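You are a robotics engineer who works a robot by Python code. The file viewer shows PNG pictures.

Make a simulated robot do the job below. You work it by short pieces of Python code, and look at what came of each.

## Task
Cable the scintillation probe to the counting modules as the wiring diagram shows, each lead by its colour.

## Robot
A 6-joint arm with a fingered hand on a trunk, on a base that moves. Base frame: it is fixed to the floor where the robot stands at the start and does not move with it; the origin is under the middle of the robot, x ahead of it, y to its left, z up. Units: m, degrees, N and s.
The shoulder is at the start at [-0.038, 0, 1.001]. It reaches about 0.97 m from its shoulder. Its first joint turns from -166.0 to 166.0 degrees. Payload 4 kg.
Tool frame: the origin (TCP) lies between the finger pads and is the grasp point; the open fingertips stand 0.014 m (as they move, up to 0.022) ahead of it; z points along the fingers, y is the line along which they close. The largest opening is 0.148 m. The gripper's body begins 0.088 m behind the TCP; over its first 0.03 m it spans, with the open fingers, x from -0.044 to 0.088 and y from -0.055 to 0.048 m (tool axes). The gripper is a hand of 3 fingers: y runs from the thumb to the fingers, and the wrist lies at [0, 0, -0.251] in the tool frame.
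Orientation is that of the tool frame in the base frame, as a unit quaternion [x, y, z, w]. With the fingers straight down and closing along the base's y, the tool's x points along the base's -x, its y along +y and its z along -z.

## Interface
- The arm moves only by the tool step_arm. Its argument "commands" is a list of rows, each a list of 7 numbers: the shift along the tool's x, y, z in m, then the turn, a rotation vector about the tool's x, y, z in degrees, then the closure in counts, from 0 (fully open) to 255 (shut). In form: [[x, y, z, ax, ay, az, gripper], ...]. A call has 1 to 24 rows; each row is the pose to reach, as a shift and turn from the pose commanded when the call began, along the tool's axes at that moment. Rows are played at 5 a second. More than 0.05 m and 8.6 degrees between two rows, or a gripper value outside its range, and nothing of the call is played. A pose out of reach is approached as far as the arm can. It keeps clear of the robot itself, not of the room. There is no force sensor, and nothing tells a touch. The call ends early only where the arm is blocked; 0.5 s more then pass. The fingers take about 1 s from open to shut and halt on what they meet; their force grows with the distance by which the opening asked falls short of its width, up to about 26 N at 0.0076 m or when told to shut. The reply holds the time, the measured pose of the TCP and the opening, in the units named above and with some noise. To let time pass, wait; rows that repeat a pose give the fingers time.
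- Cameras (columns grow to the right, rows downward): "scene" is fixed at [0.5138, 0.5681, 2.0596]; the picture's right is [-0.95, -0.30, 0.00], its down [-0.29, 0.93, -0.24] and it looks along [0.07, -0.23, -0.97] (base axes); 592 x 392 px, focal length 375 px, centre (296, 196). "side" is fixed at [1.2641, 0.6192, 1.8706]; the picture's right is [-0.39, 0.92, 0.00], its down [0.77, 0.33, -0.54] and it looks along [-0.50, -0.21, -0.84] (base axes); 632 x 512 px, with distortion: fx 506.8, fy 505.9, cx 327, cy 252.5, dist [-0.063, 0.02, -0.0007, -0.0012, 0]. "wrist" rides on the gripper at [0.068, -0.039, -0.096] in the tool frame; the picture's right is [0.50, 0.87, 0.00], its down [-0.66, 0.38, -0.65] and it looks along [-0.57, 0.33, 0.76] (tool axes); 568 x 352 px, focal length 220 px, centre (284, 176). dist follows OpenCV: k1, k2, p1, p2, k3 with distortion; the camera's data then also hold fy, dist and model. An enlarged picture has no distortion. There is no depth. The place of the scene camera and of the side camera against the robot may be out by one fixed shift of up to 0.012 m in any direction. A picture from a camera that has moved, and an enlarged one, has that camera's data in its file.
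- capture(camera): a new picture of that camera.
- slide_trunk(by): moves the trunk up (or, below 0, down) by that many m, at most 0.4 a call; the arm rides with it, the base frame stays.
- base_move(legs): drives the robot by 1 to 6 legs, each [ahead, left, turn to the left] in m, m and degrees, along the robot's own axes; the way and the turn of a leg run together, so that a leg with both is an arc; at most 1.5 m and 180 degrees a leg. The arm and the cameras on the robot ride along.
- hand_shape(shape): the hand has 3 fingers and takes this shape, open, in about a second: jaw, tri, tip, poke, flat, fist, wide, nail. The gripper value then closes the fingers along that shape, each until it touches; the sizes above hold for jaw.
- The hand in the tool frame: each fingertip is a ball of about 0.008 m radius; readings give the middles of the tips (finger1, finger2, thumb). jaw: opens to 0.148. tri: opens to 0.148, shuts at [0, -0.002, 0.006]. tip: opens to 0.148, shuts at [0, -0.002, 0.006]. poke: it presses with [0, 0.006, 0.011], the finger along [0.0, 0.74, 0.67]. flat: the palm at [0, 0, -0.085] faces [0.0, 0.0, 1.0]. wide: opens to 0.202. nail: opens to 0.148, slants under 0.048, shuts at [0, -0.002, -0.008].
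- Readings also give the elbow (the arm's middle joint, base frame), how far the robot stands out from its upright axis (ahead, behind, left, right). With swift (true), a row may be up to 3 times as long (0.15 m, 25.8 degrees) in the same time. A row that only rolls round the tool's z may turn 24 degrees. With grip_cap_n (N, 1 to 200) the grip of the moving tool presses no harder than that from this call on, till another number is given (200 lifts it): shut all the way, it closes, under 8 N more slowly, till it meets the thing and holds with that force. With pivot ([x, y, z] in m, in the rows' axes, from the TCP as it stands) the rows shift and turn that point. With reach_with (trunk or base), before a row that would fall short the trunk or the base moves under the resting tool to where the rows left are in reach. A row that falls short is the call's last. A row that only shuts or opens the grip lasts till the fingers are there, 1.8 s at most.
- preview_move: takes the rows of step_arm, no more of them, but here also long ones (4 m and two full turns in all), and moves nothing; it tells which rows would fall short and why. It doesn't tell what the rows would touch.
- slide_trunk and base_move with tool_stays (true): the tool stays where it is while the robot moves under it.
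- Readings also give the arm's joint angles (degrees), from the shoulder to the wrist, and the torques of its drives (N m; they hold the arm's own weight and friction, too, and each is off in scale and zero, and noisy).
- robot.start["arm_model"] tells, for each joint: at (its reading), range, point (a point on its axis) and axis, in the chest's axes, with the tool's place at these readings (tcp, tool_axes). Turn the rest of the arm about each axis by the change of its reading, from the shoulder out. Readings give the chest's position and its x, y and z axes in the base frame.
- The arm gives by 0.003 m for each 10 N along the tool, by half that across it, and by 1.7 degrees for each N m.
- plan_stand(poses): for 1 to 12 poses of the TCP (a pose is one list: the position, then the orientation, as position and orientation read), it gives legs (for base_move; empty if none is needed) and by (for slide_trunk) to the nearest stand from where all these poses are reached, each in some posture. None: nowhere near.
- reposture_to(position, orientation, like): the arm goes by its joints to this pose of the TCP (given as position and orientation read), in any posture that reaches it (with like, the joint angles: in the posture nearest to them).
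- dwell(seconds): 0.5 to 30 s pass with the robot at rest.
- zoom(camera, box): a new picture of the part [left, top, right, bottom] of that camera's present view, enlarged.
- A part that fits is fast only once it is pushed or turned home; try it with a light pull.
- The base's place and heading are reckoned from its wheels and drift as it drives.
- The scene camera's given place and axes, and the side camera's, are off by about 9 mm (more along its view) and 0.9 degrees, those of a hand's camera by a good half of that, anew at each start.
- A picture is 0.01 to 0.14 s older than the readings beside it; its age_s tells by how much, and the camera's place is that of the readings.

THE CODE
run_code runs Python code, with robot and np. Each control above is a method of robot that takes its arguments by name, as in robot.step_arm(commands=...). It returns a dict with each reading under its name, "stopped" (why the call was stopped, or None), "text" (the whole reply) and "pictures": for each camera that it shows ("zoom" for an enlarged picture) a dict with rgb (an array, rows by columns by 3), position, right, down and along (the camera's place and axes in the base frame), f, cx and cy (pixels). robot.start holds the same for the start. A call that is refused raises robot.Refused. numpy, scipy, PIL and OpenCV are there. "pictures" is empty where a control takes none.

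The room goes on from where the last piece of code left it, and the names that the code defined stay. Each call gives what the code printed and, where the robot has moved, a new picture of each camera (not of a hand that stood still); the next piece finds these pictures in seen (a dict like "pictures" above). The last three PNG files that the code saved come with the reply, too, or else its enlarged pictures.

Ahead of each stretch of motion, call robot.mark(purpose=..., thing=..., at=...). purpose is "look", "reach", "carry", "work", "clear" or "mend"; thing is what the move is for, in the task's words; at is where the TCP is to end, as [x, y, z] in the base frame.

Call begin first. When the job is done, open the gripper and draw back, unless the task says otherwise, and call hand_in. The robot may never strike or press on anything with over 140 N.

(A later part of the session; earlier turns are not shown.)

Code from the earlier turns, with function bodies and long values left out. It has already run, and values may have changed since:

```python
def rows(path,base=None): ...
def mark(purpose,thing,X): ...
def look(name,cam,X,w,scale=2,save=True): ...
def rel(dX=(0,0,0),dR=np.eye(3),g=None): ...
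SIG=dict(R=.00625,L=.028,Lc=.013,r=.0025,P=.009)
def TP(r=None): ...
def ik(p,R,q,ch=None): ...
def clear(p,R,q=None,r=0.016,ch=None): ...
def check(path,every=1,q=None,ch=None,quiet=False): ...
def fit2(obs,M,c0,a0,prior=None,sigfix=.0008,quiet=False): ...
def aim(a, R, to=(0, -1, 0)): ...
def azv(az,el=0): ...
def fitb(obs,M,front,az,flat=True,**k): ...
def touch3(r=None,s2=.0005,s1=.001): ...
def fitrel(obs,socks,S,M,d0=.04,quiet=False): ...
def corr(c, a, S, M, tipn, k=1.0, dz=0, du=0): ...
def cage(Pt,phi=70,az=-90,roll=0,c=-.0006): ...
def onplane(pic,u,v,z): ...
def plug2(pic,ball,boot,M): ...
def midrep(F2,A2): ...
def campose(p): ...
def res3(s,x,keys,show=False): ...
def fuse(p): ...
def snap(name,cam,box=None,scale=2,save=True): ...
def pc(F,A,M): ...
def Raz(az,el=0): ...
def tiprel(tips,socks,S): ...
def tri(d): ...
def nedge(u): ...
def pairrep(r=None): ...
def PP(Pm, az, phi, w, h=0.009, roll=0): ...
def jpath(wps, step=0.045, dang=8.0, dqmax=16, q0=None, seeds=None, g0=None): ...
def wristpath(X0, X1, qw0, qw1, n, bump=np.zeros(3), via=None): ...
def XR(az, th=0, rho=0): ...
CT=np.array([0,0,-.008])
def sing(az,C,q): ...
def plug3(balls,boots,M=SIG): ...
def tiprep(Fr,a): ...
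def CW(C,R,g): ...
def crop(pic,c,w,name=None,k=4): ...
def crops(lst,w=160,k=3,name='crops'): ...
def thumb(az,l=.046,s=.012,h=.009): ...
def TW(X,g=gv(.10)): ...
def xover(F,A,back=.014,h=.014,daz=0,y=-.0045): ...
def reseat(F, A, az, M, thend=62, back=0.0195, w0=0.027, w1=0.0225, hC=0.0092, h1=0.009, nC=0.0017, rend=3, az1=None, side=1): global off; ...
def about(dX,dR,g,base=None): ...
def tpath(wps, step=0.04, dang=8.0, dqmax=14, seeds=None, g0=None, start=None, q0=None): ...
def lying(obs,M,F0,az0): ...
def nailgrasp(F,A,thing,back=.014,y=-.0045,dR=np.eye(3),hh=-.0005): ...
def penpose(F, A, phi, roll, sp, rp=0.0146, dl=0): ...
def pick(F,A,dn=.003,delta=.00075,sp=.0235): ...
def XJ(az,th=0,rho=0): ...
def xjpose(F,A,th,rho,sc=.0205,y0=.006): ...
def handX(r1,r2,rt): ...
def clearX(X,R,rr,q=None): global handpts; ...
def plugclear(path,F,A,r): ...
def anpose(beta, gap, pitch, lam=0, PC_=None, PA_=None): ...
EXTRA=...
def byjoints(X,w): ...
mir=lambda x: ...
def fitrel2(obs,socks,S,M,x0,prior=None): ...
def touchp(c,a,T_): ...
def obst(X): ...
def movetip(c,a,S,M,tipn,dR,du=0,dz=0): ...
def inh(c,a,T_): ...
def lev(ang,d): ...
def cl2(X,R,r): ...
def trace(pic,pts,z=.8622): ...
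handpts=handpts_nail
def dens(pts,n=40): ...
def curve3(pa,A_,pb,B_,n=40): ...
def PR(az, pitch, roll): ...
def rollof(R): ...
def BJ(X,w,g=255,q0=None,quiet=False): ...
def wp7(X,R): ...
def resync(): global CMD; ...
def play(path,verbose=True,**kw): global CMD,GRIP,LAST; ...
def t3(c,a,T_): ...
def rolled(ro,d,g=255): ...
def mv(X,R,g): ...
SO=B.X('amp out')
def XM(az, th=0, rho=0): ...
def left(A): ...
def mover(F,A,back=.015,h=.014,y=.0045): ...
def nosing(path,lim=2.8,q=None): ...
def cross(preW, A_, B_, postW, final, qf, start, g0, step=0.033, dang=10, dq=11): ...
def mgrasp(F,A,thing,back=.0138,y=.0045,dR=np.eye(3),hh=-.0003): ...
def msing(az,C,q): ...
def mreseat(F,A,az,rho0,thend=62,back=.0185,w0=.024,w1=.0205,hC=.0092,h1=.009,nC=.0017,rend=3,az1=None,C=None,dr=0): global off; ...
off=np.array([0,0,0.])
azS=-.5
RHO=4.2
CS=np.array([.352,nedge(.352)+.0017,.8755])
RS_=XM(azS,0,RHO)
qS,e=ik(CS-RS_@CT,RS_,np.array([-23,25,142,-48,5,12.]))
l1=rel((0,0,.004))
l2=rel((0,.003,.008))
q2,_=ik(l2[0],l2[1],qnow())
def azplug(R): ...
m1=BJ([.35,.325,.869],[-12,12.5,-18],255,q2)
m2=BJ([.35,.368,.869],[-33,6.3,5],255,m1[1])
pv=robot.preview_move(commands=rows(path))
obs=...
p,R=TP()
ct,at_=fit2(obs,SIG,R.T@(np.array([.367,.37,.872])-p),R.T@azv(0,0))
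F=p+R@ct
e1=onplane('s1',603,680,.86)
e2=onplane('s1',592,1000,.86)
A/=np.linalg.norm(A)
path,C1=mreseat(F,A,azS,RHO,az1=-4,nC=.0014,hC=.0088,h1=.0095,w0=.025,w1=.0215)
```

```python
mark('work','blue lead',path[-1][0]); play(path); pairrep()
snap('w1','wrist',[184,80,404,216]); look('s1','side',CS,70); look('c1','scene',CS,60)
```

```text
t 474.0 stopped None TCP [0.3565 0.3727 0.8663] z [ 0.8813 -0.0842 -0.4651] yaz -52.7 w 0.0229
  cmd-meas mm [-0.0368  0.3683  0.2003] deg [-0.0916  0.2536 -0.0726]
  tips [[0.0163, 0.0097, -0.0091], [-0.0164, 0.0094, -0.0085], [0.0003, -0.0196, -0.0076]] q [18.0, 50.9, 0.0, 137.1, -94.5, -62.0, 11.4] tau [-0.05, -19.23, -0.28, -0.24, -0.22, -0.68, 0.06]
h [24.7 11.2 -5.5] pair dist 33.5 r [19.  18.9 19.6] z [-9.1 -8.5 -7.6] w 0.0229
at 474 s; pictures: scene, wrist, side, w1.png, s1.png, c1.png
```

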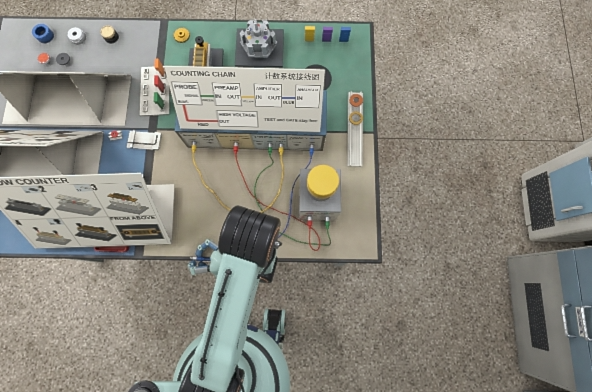

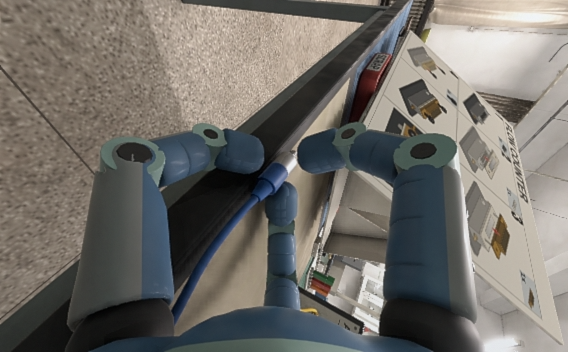

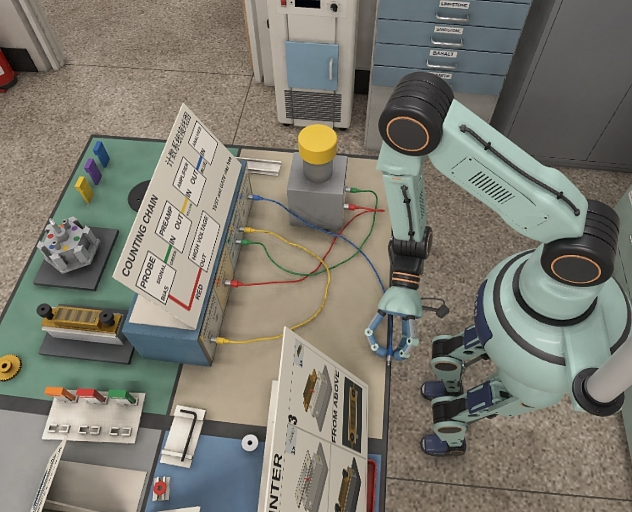

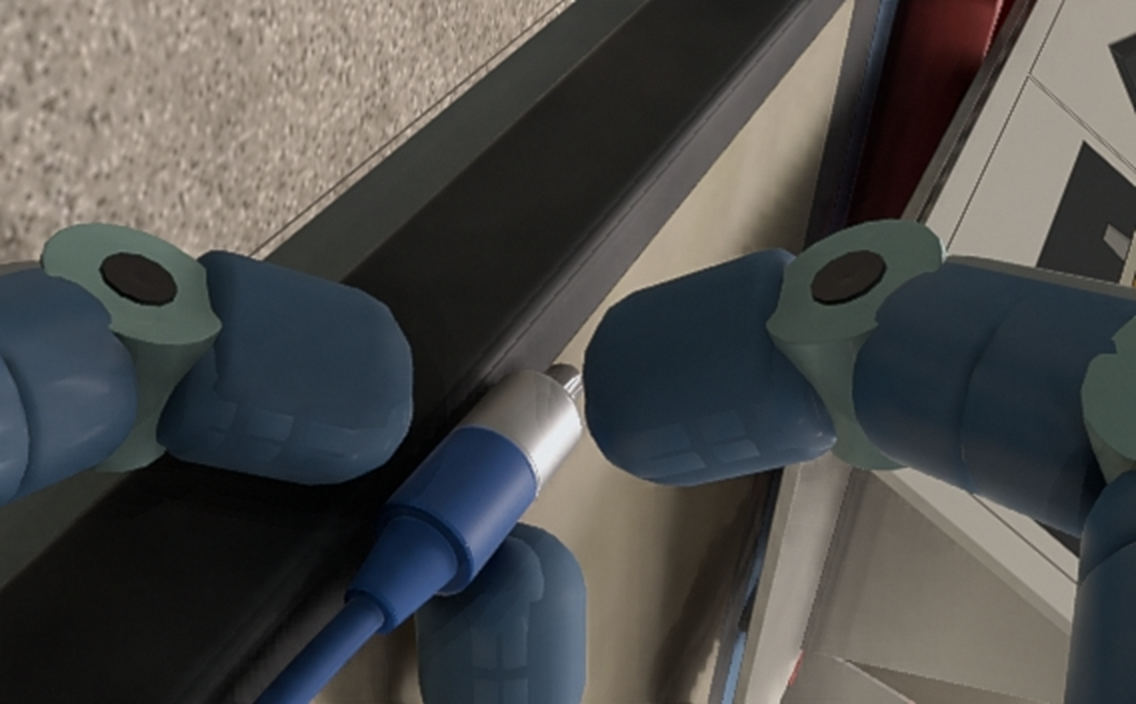

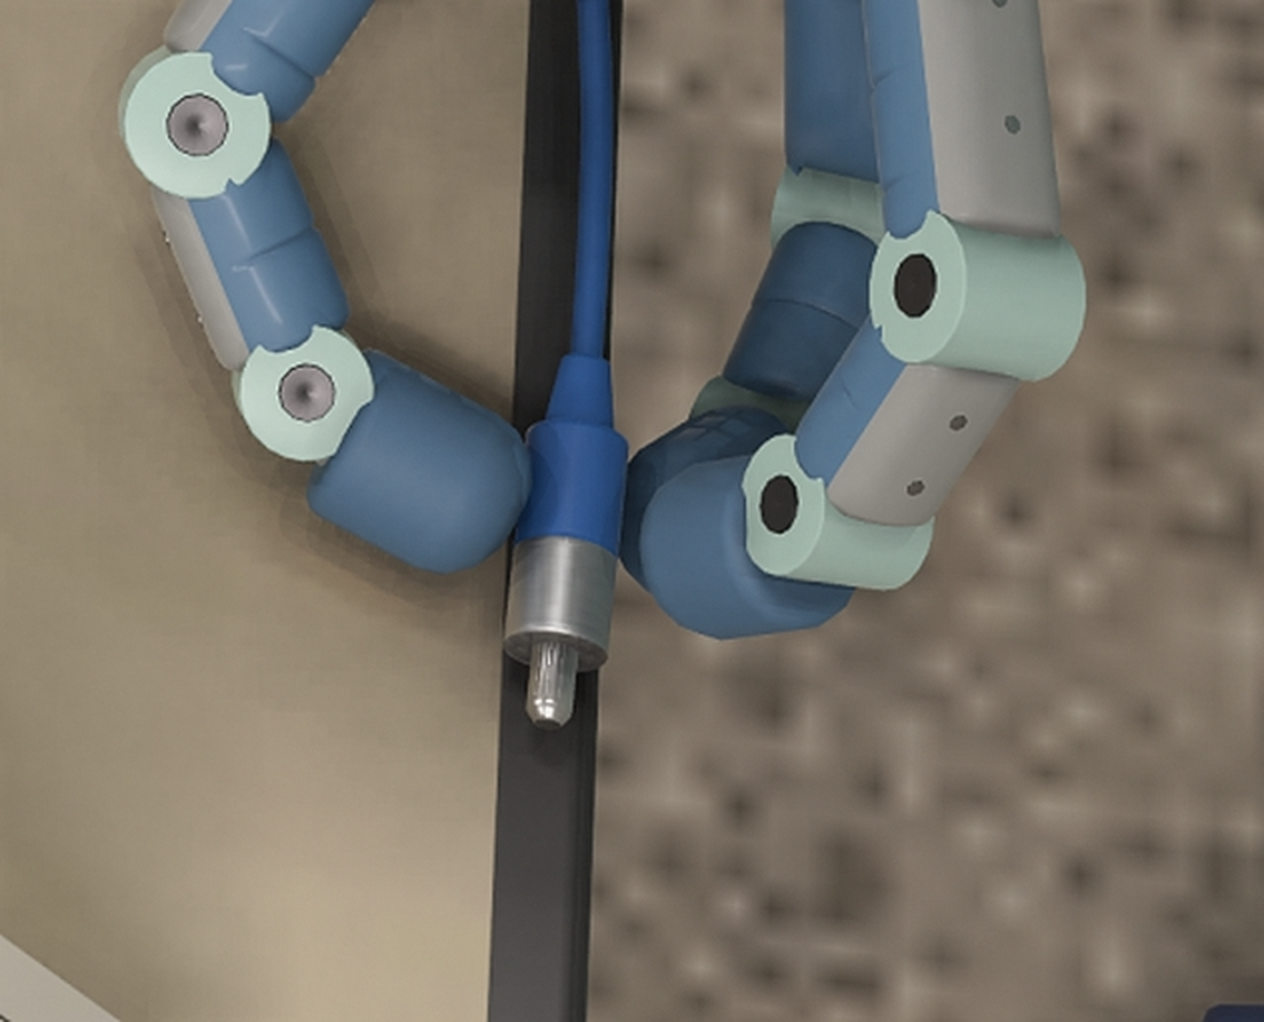

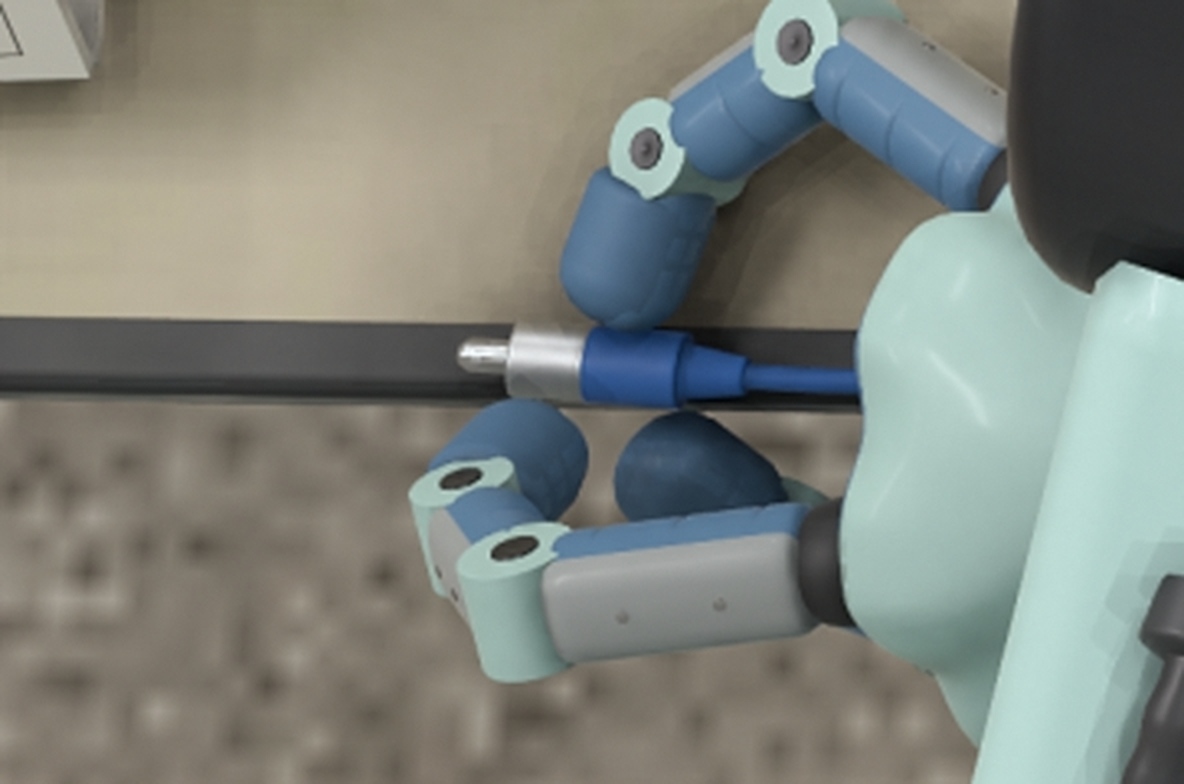

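```python
obs=[('w1','body',400,489),('w1','body',490,389),('w1','body',485,567),('w1','body',565,453),('w1','col',505,441),('w1','rear',435,520),('w1','front',555,381),
('s1','ball',550,705),('s1','body',524,480),('s1','body',624,480),('s1','col',568,538),('s1','rear',578,421),('c1','ball',473,355),('c1','col',583,365),('c1','rear',677,370)]
p,R=TP(); ct,at_=fit2(obs,SIG,R.T@(F-[0,0,.005]-p),R.T@A)
F=p+R@ct; A=R@at_; tiprep(F,A); print((p+R@CT-F)@A)
```

```text
tool: front [-3.2  6.1 10.8] axis [0.251 0.39  0.886] | bench front [0.3671 0.3672 0.8652] tip [0.3759 0.3668 0.8652] az -2.7 el -0.2
 res [-0.4 -0.7  0.6 -2.2 -1.4  0.7  0.5  0.4 -0.2 -0.3 -1.5 -0.7  0.5 -0.3 -1.  -1.3 -1.7 -1.4 -1.  -0.3  0.4  0.4 -0.2  0.1 -0.3]
   f1 along -11.4 dist 25.7 height 19.8
   f2 along -19.2 dist 13.8 height 6.2
   th along -25.5 dist 19.1 height -10.5
   f1 along -11.4 dist 25.7 angle 50
   f2 along -19.2 dist 13.8 angle 153
   th along -25.5 dist 19.1 angle -33
-0.018288213156542523
at 474 s; pictures: none, as the robot has not moved
```

```python
path=[rel(g=255),rel(g=255),rel(g=255),rel((0,0,.008),g=255),rel((0,-.002,.03),g=255)]
mark('carry','blue lead',path[-1][0]); play(path,grip_cap_n=10); pairrep()
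p,R=TP(); snap('w1','wrist',[204,110,364,209]); look('s1','side',p,60); look('c1','scene',p,50)
```

```text
t 475.9 stopped None TCP [0.356  0.3729 0.8964] z [ 0.8798 -0.0839 -0.4678] yaz -52.7 w 0.0083
  cmd-meas mm [ 0.4105 -1.8765  0.1003] deg [-0.1903  0.0844 -0.0402]
  tips [[0.0073, 0.0034, -0.0098], [-0.0108, 0.0064, -0.008], [0.0, -0.0128, -0.0077]] q [18.1, 45.3, 0.0, 139.7, -96.2, -62.2, 14.8] tau [-0.07, -18.14, -0.39, -0.39, -0.22, -0.72, 0.04]
h [46.6 40.9 29.9] pair dist 22.0 r [ 8.1 12.6 12.8] z [-9.8 -8.  -7.7] w 0.0083
at 476 s; pictures: scene, wrist, side, w1.png, s1.png, c1.png
```

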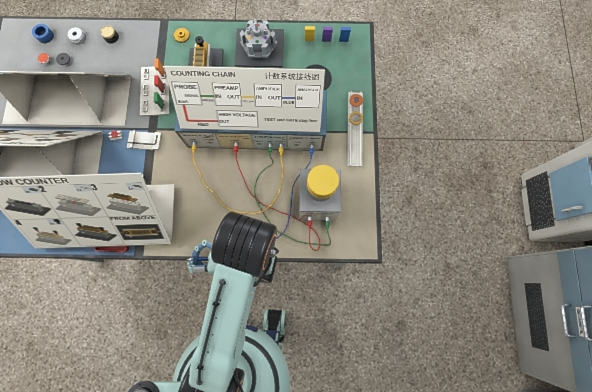

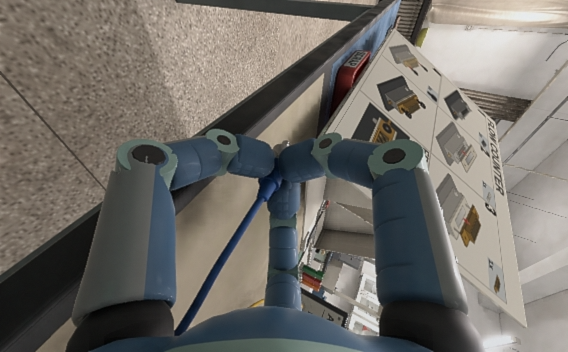

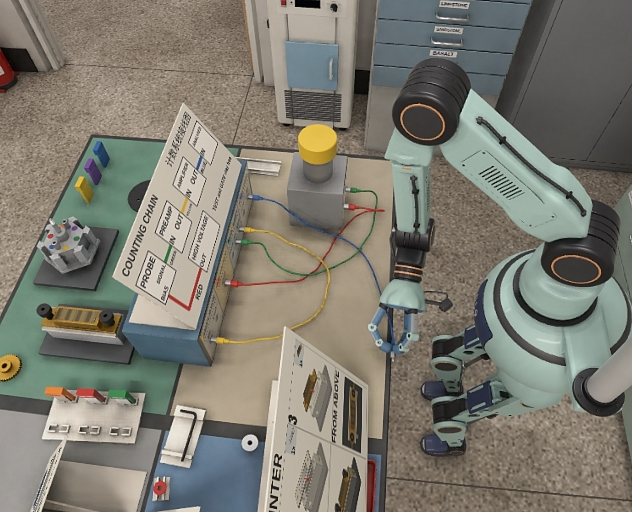

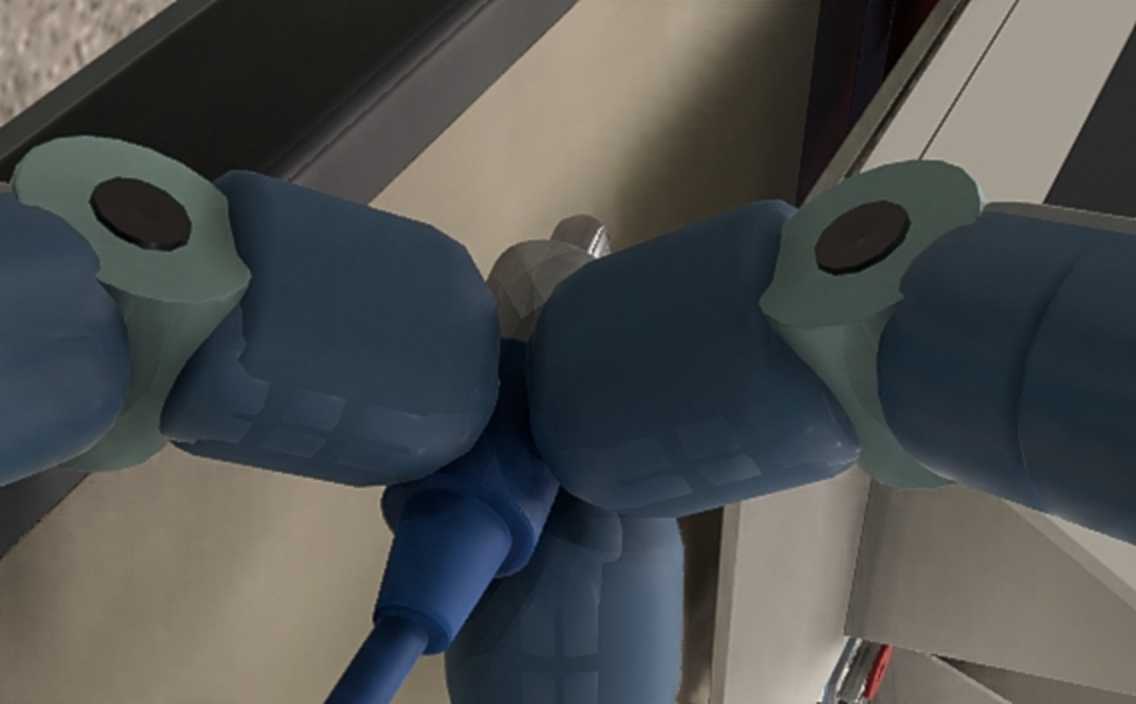

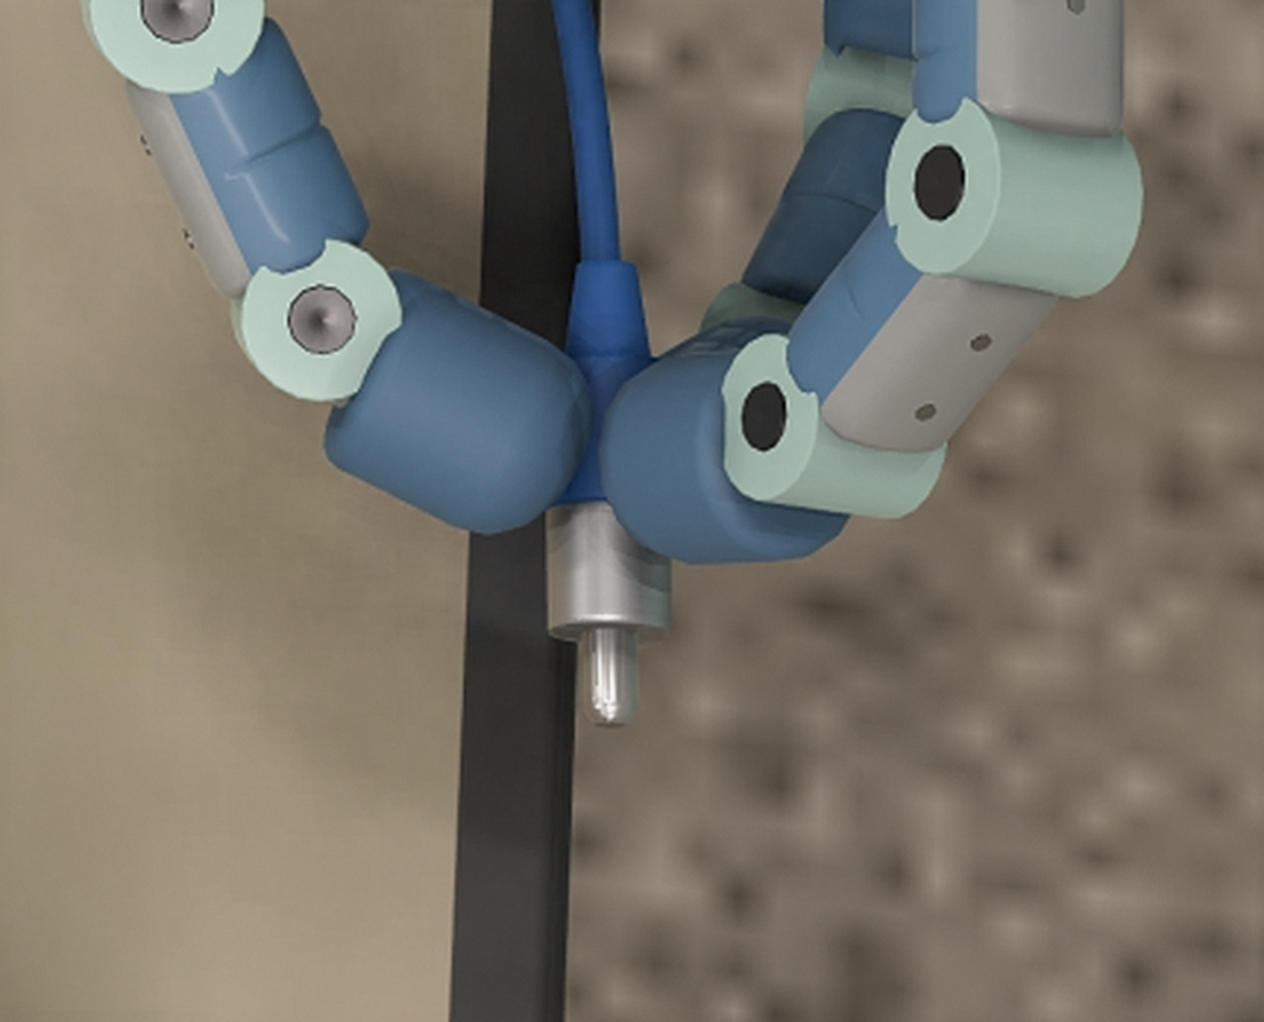

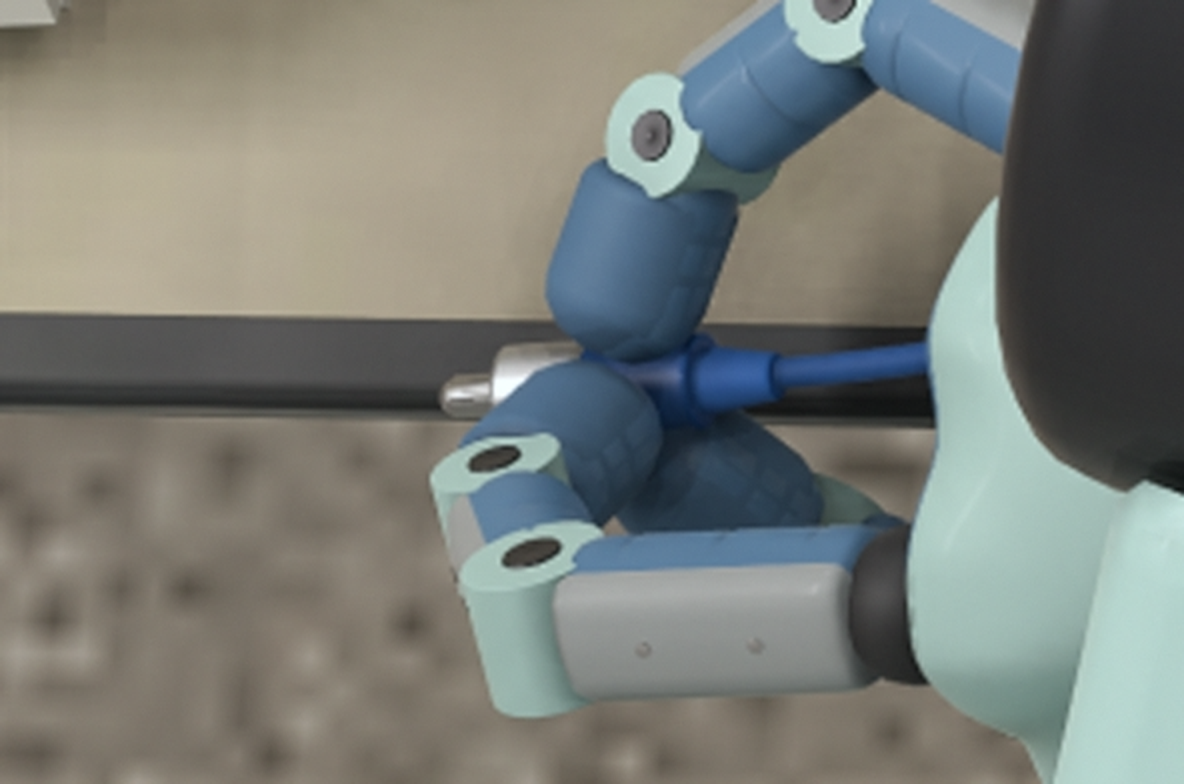

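```python
obs=[('w1','ball',580,243),('w1','col',514,339),('w1','rear',465,487),('w1','front',540,239),('w1','body',385,497),('w1','body',540,523),
('s1','ball',610,702),('s1','front',610,616),('s1','col',590,500),('s1','body',548,580),('s1','body',671,590),('c1','ball',461,396),('c1','rear',692,380)]
p,R=TP(); PC,PA=fit2(obs,SIG,[-.002,.001,.012],[.2,.2,.96],touch3()); print(np.degrees(np.arccos(PA[2])), rollof(R))
Xy=np.array([.35,.09,.89]); look('s2','side',Xy,130); look('c2','scene',Xy,110)
print({k:(v[0][[0,-1]].round(3).tolist(),v[1]) for k,v in EXTRA.items()})
```

```text
tool: front [ 1.   0.4 11.3] axis [0.296 0.169 0.94 ] | bench front [0.3662 0.373  0.8916] tip [0.3748 0.3738 0.8899] az 5.6 el -10.9
 res [-0.2  0.4 -0.2 -0.1  0.6 -1.1 -1.5 -2.6 -0.9 -0.6 -9.  -2.2 -1.  -0.5 -0.7 -1.1 -1.  -1.5 -2.  -0.6 -0.6 -0.7  0.1  0.   0.9  0.1  2.7]
   f1 along -17.4 dist 13.8 height 11.5
   f2 along -20.6 dist 11.1 height 5.2
   th along -20.3 dist 11.0 height -5.7
19.90828149889337 (np.float64(-5.449126132742554), np.float64(27.892539276928808), np.float64(33.172522535644205))
{'green': ([[0.136, 0.0, 0.914], [0.136, 0.034, 0.914]], 0.00625), 'blue': ([[0.0, 0.004, 0.914], [0.0, 0.04, 0.914]], 0.0063), 'yellow': ([[0.1, 0.004, 0.914], [0.1, 0.024, 0.914]], 0.0063), 'red': ([[0.245, 0.004, 0.914], [0.245, 0.04, 0.914]], 0.008), 'yfar': ([[0.381, 0.004, 0.914], [0.381, 0.032, 0.914]], 0.0063), 'rplug': ([[0.004, 0.24, 0.914], [0.004, 0.264, 0.914]], 0.0075), 'rup': ([[0.004, 0.273, 0.915], [-0.029, 0.321, 0.885]], 0.0023), 'rlow': ([[-0.036, 0.321, 0.879], [-0.045, 0.281, 0.861]], 0.0023), 'gfar': ([[-0.05, 0.236, 0.914], [-0.05, 0.266, 0.914]], 0.0063)}
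at 476 s; pictures: s2.png, c2.png
```

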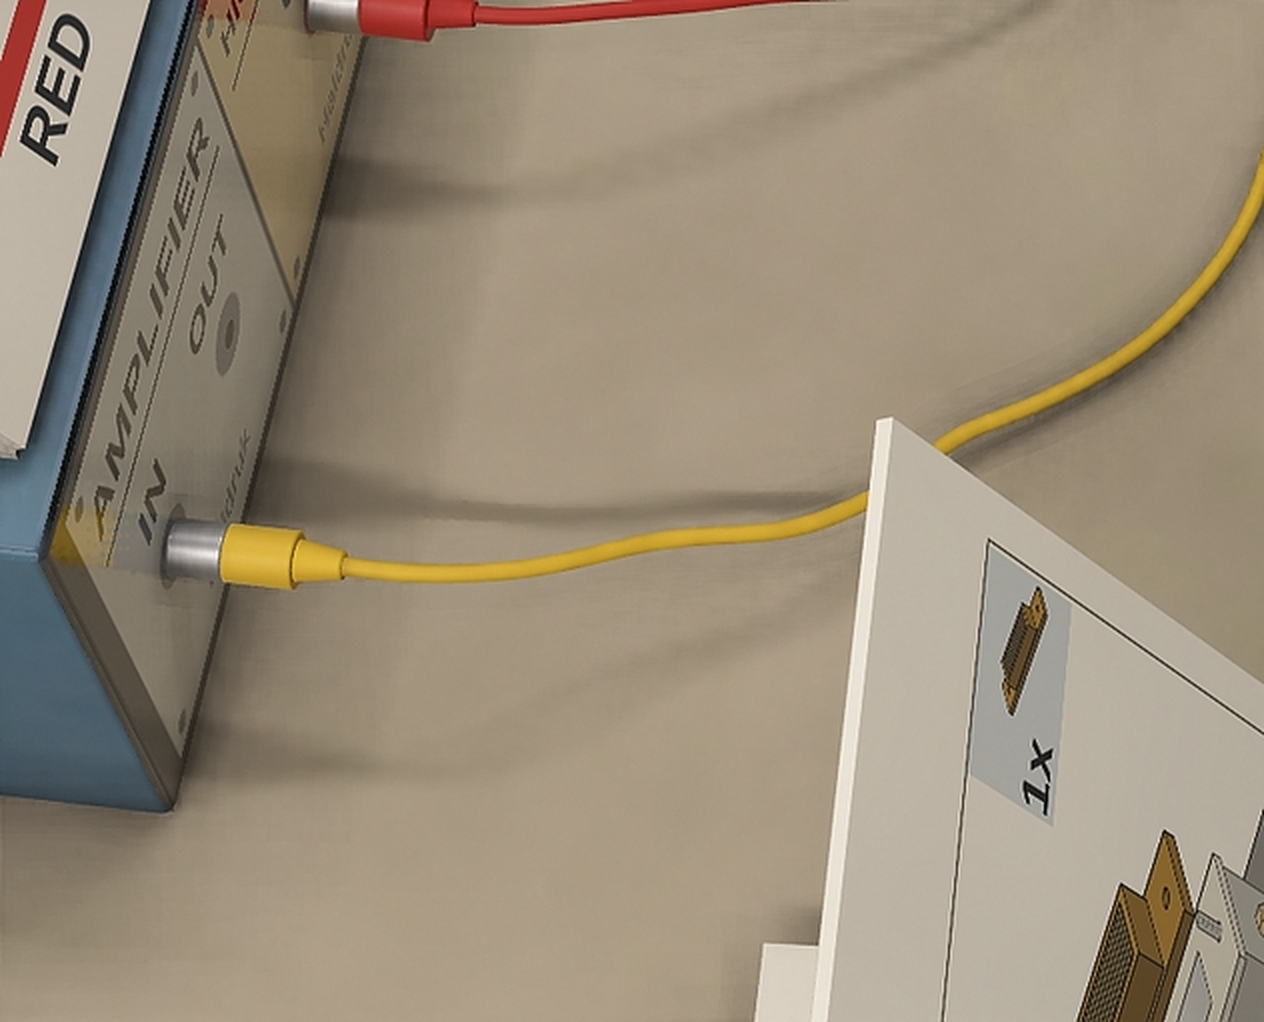

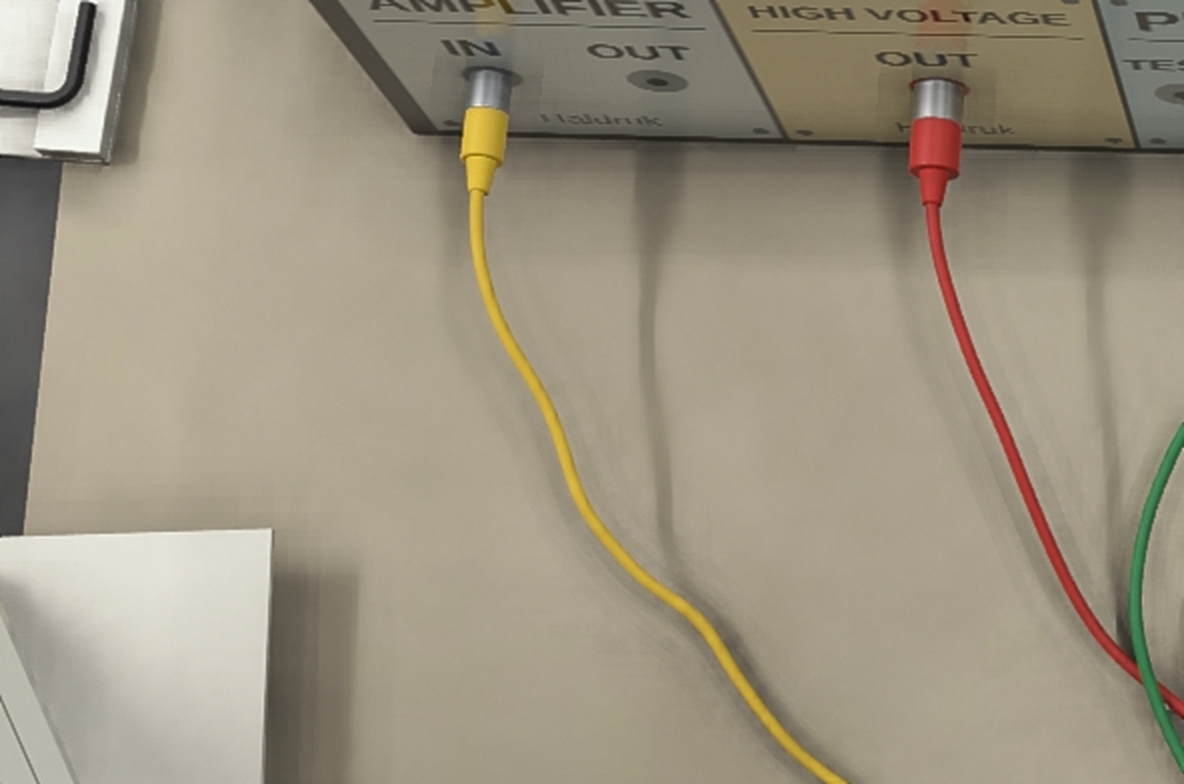

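```python
sy=[(345,567),(420,574),(500,571),(580,557),(660,539),(740,534),(800,524),(860,502),(945,445),(1000,417),(1080,382),(1150,335),(1210,270),(1258,180)]
cy=[(479,195),(478,250),(495,310),(525,370),(552,420),(572,480),(600,535),(650,585),(700,625),(740,685),(790,745),(835,782)]
YC=curve3('c2',cy,'s2',sy,40); print(YC[::3].round(3))
EXTRA['ycord']=(YC,.0023)
for k in ('rup','rlow'): EXTRA.pop(k,None)
for roll in (-40,-20,0,15,30,45,60):
    for nm,pa in (('now',PA),('12',np.array([.18,.104,.978]))):
        R_=aim(pa,PR(-90,18,roll)); out=[]
        for gap in (0,.015,.03):
            X_=SO+[0,gap,0]-R_@PC; q_,e=ik(X_,R_,np.array([-10,50,110,10,-50,-20.])); cl=clear(X_,R_,q_,.013)
            out.append((gap,cl['ycord'],cl['yfar'],cl['table'],cl['sign'],cl['bin']))
        print(roll,nm,np.round(rollof(R_),0),q_.round(0)); [print('    ',o) for o in out[:1]+out[2:]]
```

```text
[[0.381 0.038 0.915]
 [0.38  0.054 0.913]
 [0.376 0.069 0.909]
 [0.369 0.083 0.904]
 [0.361 0.096 0.899]
 [0.356 0.11  0.893]
 [0.35  0.124 0.888]
 [0.341 0.137 0.884]
 [0.329 0.147 0.879]
 [0.317 0.156 0.871]
 [0.307 0.168 0.869]
 [0.298 0.181 0.865]
 [0.286 0.194 0.865]
 [0.272 0.204 0.867]]
-40 now [-78.  16. -39.] [ -6.  51. 119.  -5. -70.  99.]
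     (0, (5, 'f270'), (3, 'f270'), (4, 'f150'), (98, 'palm'), (-1, 'f30'))
     (0.03, (6, 'f270'), (18, 'f270'), (4, 'f150'), (82, 'f270'), (29, 'f30'))
-40 12 [-83.   9. -39.] [ -9.  55. 118.   3. -80.  98.]
     (0, (0, 'f270'), (-2, 'f270'), (-2, 'f150'), (81, 'fore'), (5, 'f30'))
     (0.03, (2, 'f270'), (14, 'f270'), (-2, 'f150'), (77, 'f270'), (35, 'f30'))
-20 now [-83.  19. -20.] [-10.  49. 119.   5. -65.  79.]
     (0, (-8, 'f270'), (-6, 'f270'), (16, 'f150'), (76, 'wrist'), (-1, 'f30'))
     (0.03, (-6, 'f270'), (15, 'f270'), (16, 'f150'), (73, 'f270'), (29, 'f30'))
-20 12 [-86.  11. -20.] [-12.  54. 118.   9. -77.  78.]
     (0, (-10, 'f270'), (-8, 'f270'), (9, 'f150'), (65, 'wrist'), (5, 'f30'))
     (0.03, (-11, 'f270'), (13, 'f270'), (9, 'f150'), (63, 'wrist'), (35, 'f30'))
0 now [-90.  20.   0.] [-14.  49. 118.  16. -63.  56.]
     (0, (-10, 'f270'), (0, 'f270'), (30, 'f270'), (47, 'wrist'), (-1, 'f30'))
     (0.03, (-7, 'f270'), (18, 'f270'), (30, 'f270'), (47, 'wrist'), (29, 'f30'))
0 12 [-90.  12.  -0.] [-14.  54. 118.  15. -75.  58.]
     (0, (-11, 'f270'), (3, 'f270'), (23, 'f270'), (48, 'wrist'), (5, 'f30'))
     (0.03, (-2, 'f270'), (18, 'f270'), (23, 'f270'), (46, 'wrist'), (35, 'f30'))
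15 now [-95.  19.  15.] [-17.  49. 117.  24. -64.  40.]
     (0, (-11, 'f270'), (9, 'f270'), (19, 'f270'), (26, 'wrist'), (-1, 'f30'))
     (0.03, (-3, 'f270'), (23, 'f270'), (19, 'f270'), (25, 'wrist'), (29, 'f30'))
15 12 [-93.  12.  15.] [-16.  54. 117.  20. -76.  43.]
     (0, (-11, 'f270'), (13, 'f270'), (12, 'f270'), (35, 'wrist'), (5, 'f30'))
     (0.03, (-3, 'f270'), (24, 'f270'), (12, 'f270'), (32, 'wrist'), (35, 'f30'))
30 now [-100.   17.   30.] [-19.  51. 115.  32. -66.  24.]
     (0, (-11, 'f270'), (19, 'f270'), (8, 'f270'), (6, 'wrist'), (-1, 'f30'))
     (0.03, (-3, 'f270'), (28, 'f270'), (8, 'f270'), (4, 'wrist'), (29, 'f30'))
30 12 [-96.  11.  29.] [-17.  55. 116.  25. -77.  28.]
     (0, (-9, 'f270'), (23, 'f270'), (2, 'f270'), (23, 'wrist'), (5, 'f30'))
     (0.03, (-5, 'f270'), (30, 'f270'), (2, 'f270'), (20, 'wrist'), (35, 'f30'))
45 now [-104.   15.   44.] [-21.  53. 113.  38. -70.   9.]
     (0, (-7, 'f270'), (22, 'f30'), (0, 'f270'), (-8, 'wrist'), (-1, 'f30'))
     (0.03, (-5, 'f270'), (23, 'f30'), (0, 'f270'), (-14, 'wrist'), (29, 'f30'))
45 12 [-98.   9.  44.] [-19.  56. 114.  28. -79.  13.]
     (0, (-10, 'palm'), (21, 'f30'), (-5, 'f270'), (14, 'wrist'), (5, 'f30'))
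     (0.03, (-10, 'f270'), (24, 'f30'), (-5, 'f270'), (4, 'cam'), (35, 'f30'))
60 now [-107.   11.   58.] [-23.  56. 111.  42. -75.  -5.]
     (0, (-11, 'f270'), (11, 'f30'), (-5, 'f270'), (-20, 'fore'), (-1, 'f30'))
     (0.03, (-8, 'f270'), (13, 'f30'), (-5, 'f270'), (-28, 'wrist'), (29, 'f30'))
60 12 [-100.    6.   58.] [-20.  58. 113.  31. -81.  -1.]
     (0, (-15, 'palm'), (10, 'f30'), (-10, 'f270'), (5, 'fore'), (5, 'f30'))
     (0.03, (-10, 'f270'), (15, 'f30'), (-10, 'f270'), (-4, 'cam'), (35, 'f30'))
at 476 s; pictures: none, as the robot has not moved
```

```python
RC=curve3('c2',[(932,208),(938,260),(962,340),(1000,425),(1040,520),(1075,595),(1110,650)],'s2',[(478,14),(560,14),(640,9),(740,3),(800,0)],30); print(RC[::3].round(3))
EXTRA['rcord']=(np.array([[.2454,.04,.9137],[.2445,.055,.912],[.241,.07,.908],[.236,.085,.903],[.23,.1,.897],[.224,.115,.891],[.218,.13,.884],[.21,.15,.875]]),.0025)
PAm=PA+np.array([.18,.104,.978])*.3; PAm/=np.linalg.norm(PAm)
RI=aim(PAm,PR(-90,18,14)); XI=SO+[-.014,.030,.003]-RI@PC; print(XI,rollof(RI))
wps=[mv([.353,.325,.922],PR(-12,28,31),255),mv([.345,.225,.952],PR(-37,27,26),255),mv([.328,.125,.953],PR(-71,24,19),255),mv([.316,.07,.933],PR(-90,20,15),255),mv(XI,RI,255)]
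path=tpath(wps,step=.02,dang=6.5,dqmax=9)
check(path,every=2); print(robot.preview_move(commands=rows(path[:24]))['text'][:200])
```

```text
[[0.245 0.038 0.914]
 [0.243 0.053 0.913]
 [0.239 0.067 0.91 ]
 [0.234 0.08  0.906]
 [0.228 0.092 0.899]
 [0.222 0.104 0.893]]
[0.3172 0.041  0.9192] (np.float64(-94.37993957845724), np.float64(17.564784833919063), np.float64(13.964222121924635))
0 [0.356 0.363 0.902] [ 18.  44. 139. -96. -63.  17.] dq 3 
2 [0.353 0.328 0.921] [ 17.  40. 138. -92. -63.  25.] dq 3 
4 [0.351 0.292 0.936] [ 16.  38. 138. -85. -64.  29.] dq 4 
6 [0.348 0.254 0.948] [ 14.  36. 138. -74. -64.  33.] dq 6 
8 [0.344 0.215 0.952] [ 10.  35. 138. -60. -64.  36.] dq 7 
10 [0.339 0.181 0.953] [  6.  36. 138. -44. -64.  38.] dq 8 
12 [0.333 0.148 0.953] [  0.  36. 137. -26. -64.  40.] dq 9 
14 [0.326 0.115 0.952] [ -6.  38. 134.  -9. -65.  41.] dq 9 
16 [0.317 0.085 0.94 ] [-11.  43. 129.   9. -66.  42.] dq 9 
18 [0.316 0.049 0.923] [-14.  48. 120.  20. -67.  42.] dq 4 
19 [0.317 0.041 0.919] [-14.  50. 118.  21. -67.  42.] dq 2 
rows 20 max dq 9 {'table': (11, 'f270', 0), 'bin': (31, 'f30', 19), 'diag': (50, 'f30', 19), 'probe': (115, 'wrist', 3), 'sign': (38, 'cam', 14), 'green': (123, 'f150', 19), 'blue': (253, 'f150', 18), 'yellow': (160, 'f150', 19), 'red': (22, 'f150', 19), 'yfar': (31, 'f270', 19), 'rplug': (146, 'wrist', 0), 'gfar': (184, 'wrist', 0), 'ycord': (-11, 'f270', 19), 'rcord': (16, 'f150', 19)}
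every row is in reach
fingertips at the last pose, as now bent (base frame): [[0.911, 0.289, 0.93], [0.896, 0.288, 0.919], [0.917, 0.295, 0.914]]
at 476 s; pictures: scene, wrist, side
```

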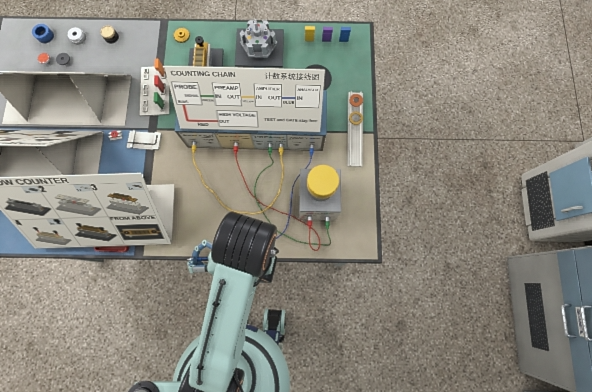

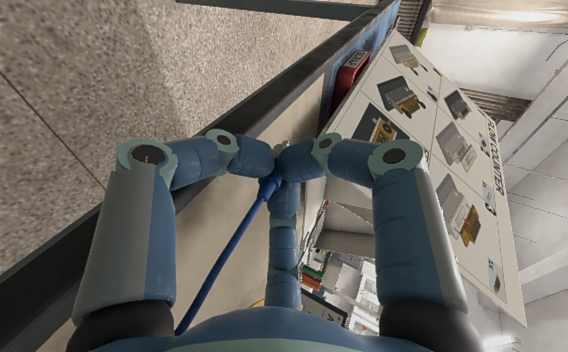

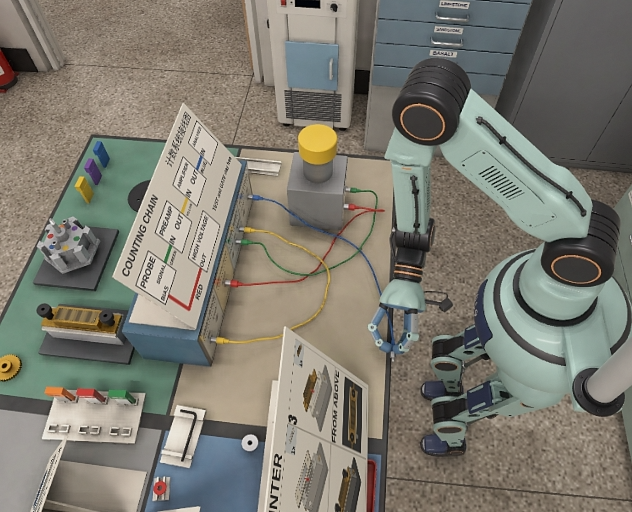

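```python
H_,Rr,Nm=handpts(.013); I=[i for i,n in enumerate(Nm) if n=='f270']
for du,gap,dz in ((-.014,.03,.003),(-.026,.03,.002),(-.026,.02,0),(-.015,.016,0),(0,.013,0),(0,0,0)):
    X_=SO+[du,gap,dz]-RI@PC; X=X_+H_@RI.T; s=''
    for i in I[5:]:
        d=np.linalg.norm(YC-X[i],axis=1); j=d.argmin(); s+=' n%.0f:(%.0f,%.0f)'%(X[i][1]*1e3,(YC[j]-X[i])[0]*1e3,(YC[j]-X[i])[2]*1e3)
    cl=clear(X_,RI,None,.013); print(du,gap,s,cl['ycord'],cl['rcord'],cl['red'],cl['table'])
```

```text
-0.014 0.03  n70:(16,9) n77:(9,9) n83:(5,11) n95:(2,-0) n107:(1,-12) n118:(3,-22) n130:(2,-33) (-11, 'f270') (16, 'f150') (22, 'f150') (21, 'f270')
-0.026 0.03  n70:(25,8) n77:(18,9) n83:(11,8) n95:(12,-2) n107:(13,-11) n118:(13,-22) n130:(12,-33) (0, 'f270') (6, 'f150') (13, 'f150') (20, 'f270')
-0.026 0.02  n60:(28,12) n67:(24,14) n73:(17,14) n85:(14,3) n97:(15,-7) n108:(16,-17) n120:(16,-28) (4, 'f270') (1, 'f150') (7, 'f150') (18, 'f270')
-0.015 0.016  n56:(24,17) n63:(15,16) n69:(8,15) n81:(9,6) n93:(6,-5) n104:(7,-15) n116:(7,-26) (-5, 'f270') (12, 'f150') (14, 'f150') (18, 'f270')
0 0.013  n53:(10,19) n60:(4,19) n66:(-2,19) n78:(-1,10) n90:(-3,-1) n101:(-6,-12) n113:(-3,-20) (-9, 'f270') (25, 'f150') (25, 'f150') (18, 'f270')
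0 0  n40:(14,22) n47:(9,23) n53:(4,25) n65:(3,13) n77:(2,2) n88:(-0,-9) n100:(-0,-18) (-10, 'f270') (23, 'f150') (19, 'f150') (18, 'f270')
at 476 s; pictures: none, as the robot has not moved
```

```python
XI=SO+[-.026,.028,.002]-RI@PC
wps=[mv([.353,.325,.922],PR(-12,28,31),255),mv([.342,.225,.952],PR(-37,27,26),255),mv([.32,.125,.955],PR(-71,24,19),255),mv([.306,.066,.936],PR(-90,20,15),255),mv(XI,RI,255)]
path=tpath(wps,step=.018,dang=6,dqmax=8.5)
check(path,quiet=True); pv=robot.preview_move(commands=rows(path[:24])); print(pv['text'][:100],len(path))
mark('carry','blue lead',XI); play(path[:15]); pairrep()
p,R=TP(); snap('w1','wrist',[204,110,364,209]); look('s2','side',np.array([.2,.2,.88]),230)
```

```text
rows 22 max dq 8 {'table': (11, 'f270', 0), 'bin': (29, 'f30', 21), 'diag': (49, 'f30', 21), 'probe': (115, 'wrist', 3), 'sign': (45, 'cam', 15), 'green': (111, 'f150', 21), 'blue': (241, 'f150', 20), 'yellow': (148, 'f150', 21), 'red': (11, 'f150', 21), 'yfar': (38, 'f270', 21), 'rplug': (146, 'wrist', 0), 'gfar': (184, 'wrist', 0), 'ycord': (1, 'f270', 20), 'rcord': (5, 'f150', 21)}
every row is in reach
fingertips at the last pose, as now bent (base frame): [[0.9, 0.284, 0.929], [ 22
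t 479.4 stopped None TCP [0.3234 0.1394 0.9555] z [ 0.3631 -0.8335 -0.4166] yaz -130.4 w 0.0086
  cmd-meas mm [-0.2318 -1.0298 -0.5669] deg [ 0.092   0.1345 -0.0201]
  tips [[0.0052, 0.005, -0.0086], [-0.0108, 0.0064, -0.008], [-0.0002, -0.012, -0.009]] q [-0.4, 36.5, 0.0, 137.3, -22.2, -65.0, 40.5] tau [-0.68, -19.95, -0.24, -1.87, -0.13, -0.7, 0.1]
h [105.6  96.9  90.8] pair dist 21.3 r [ 7.2 12.6 12. ] z [-8.6 -8.  -9. ] w 0.0086
at 479 s; pictures: scene, wrist, side, w1.png, s2.png
```

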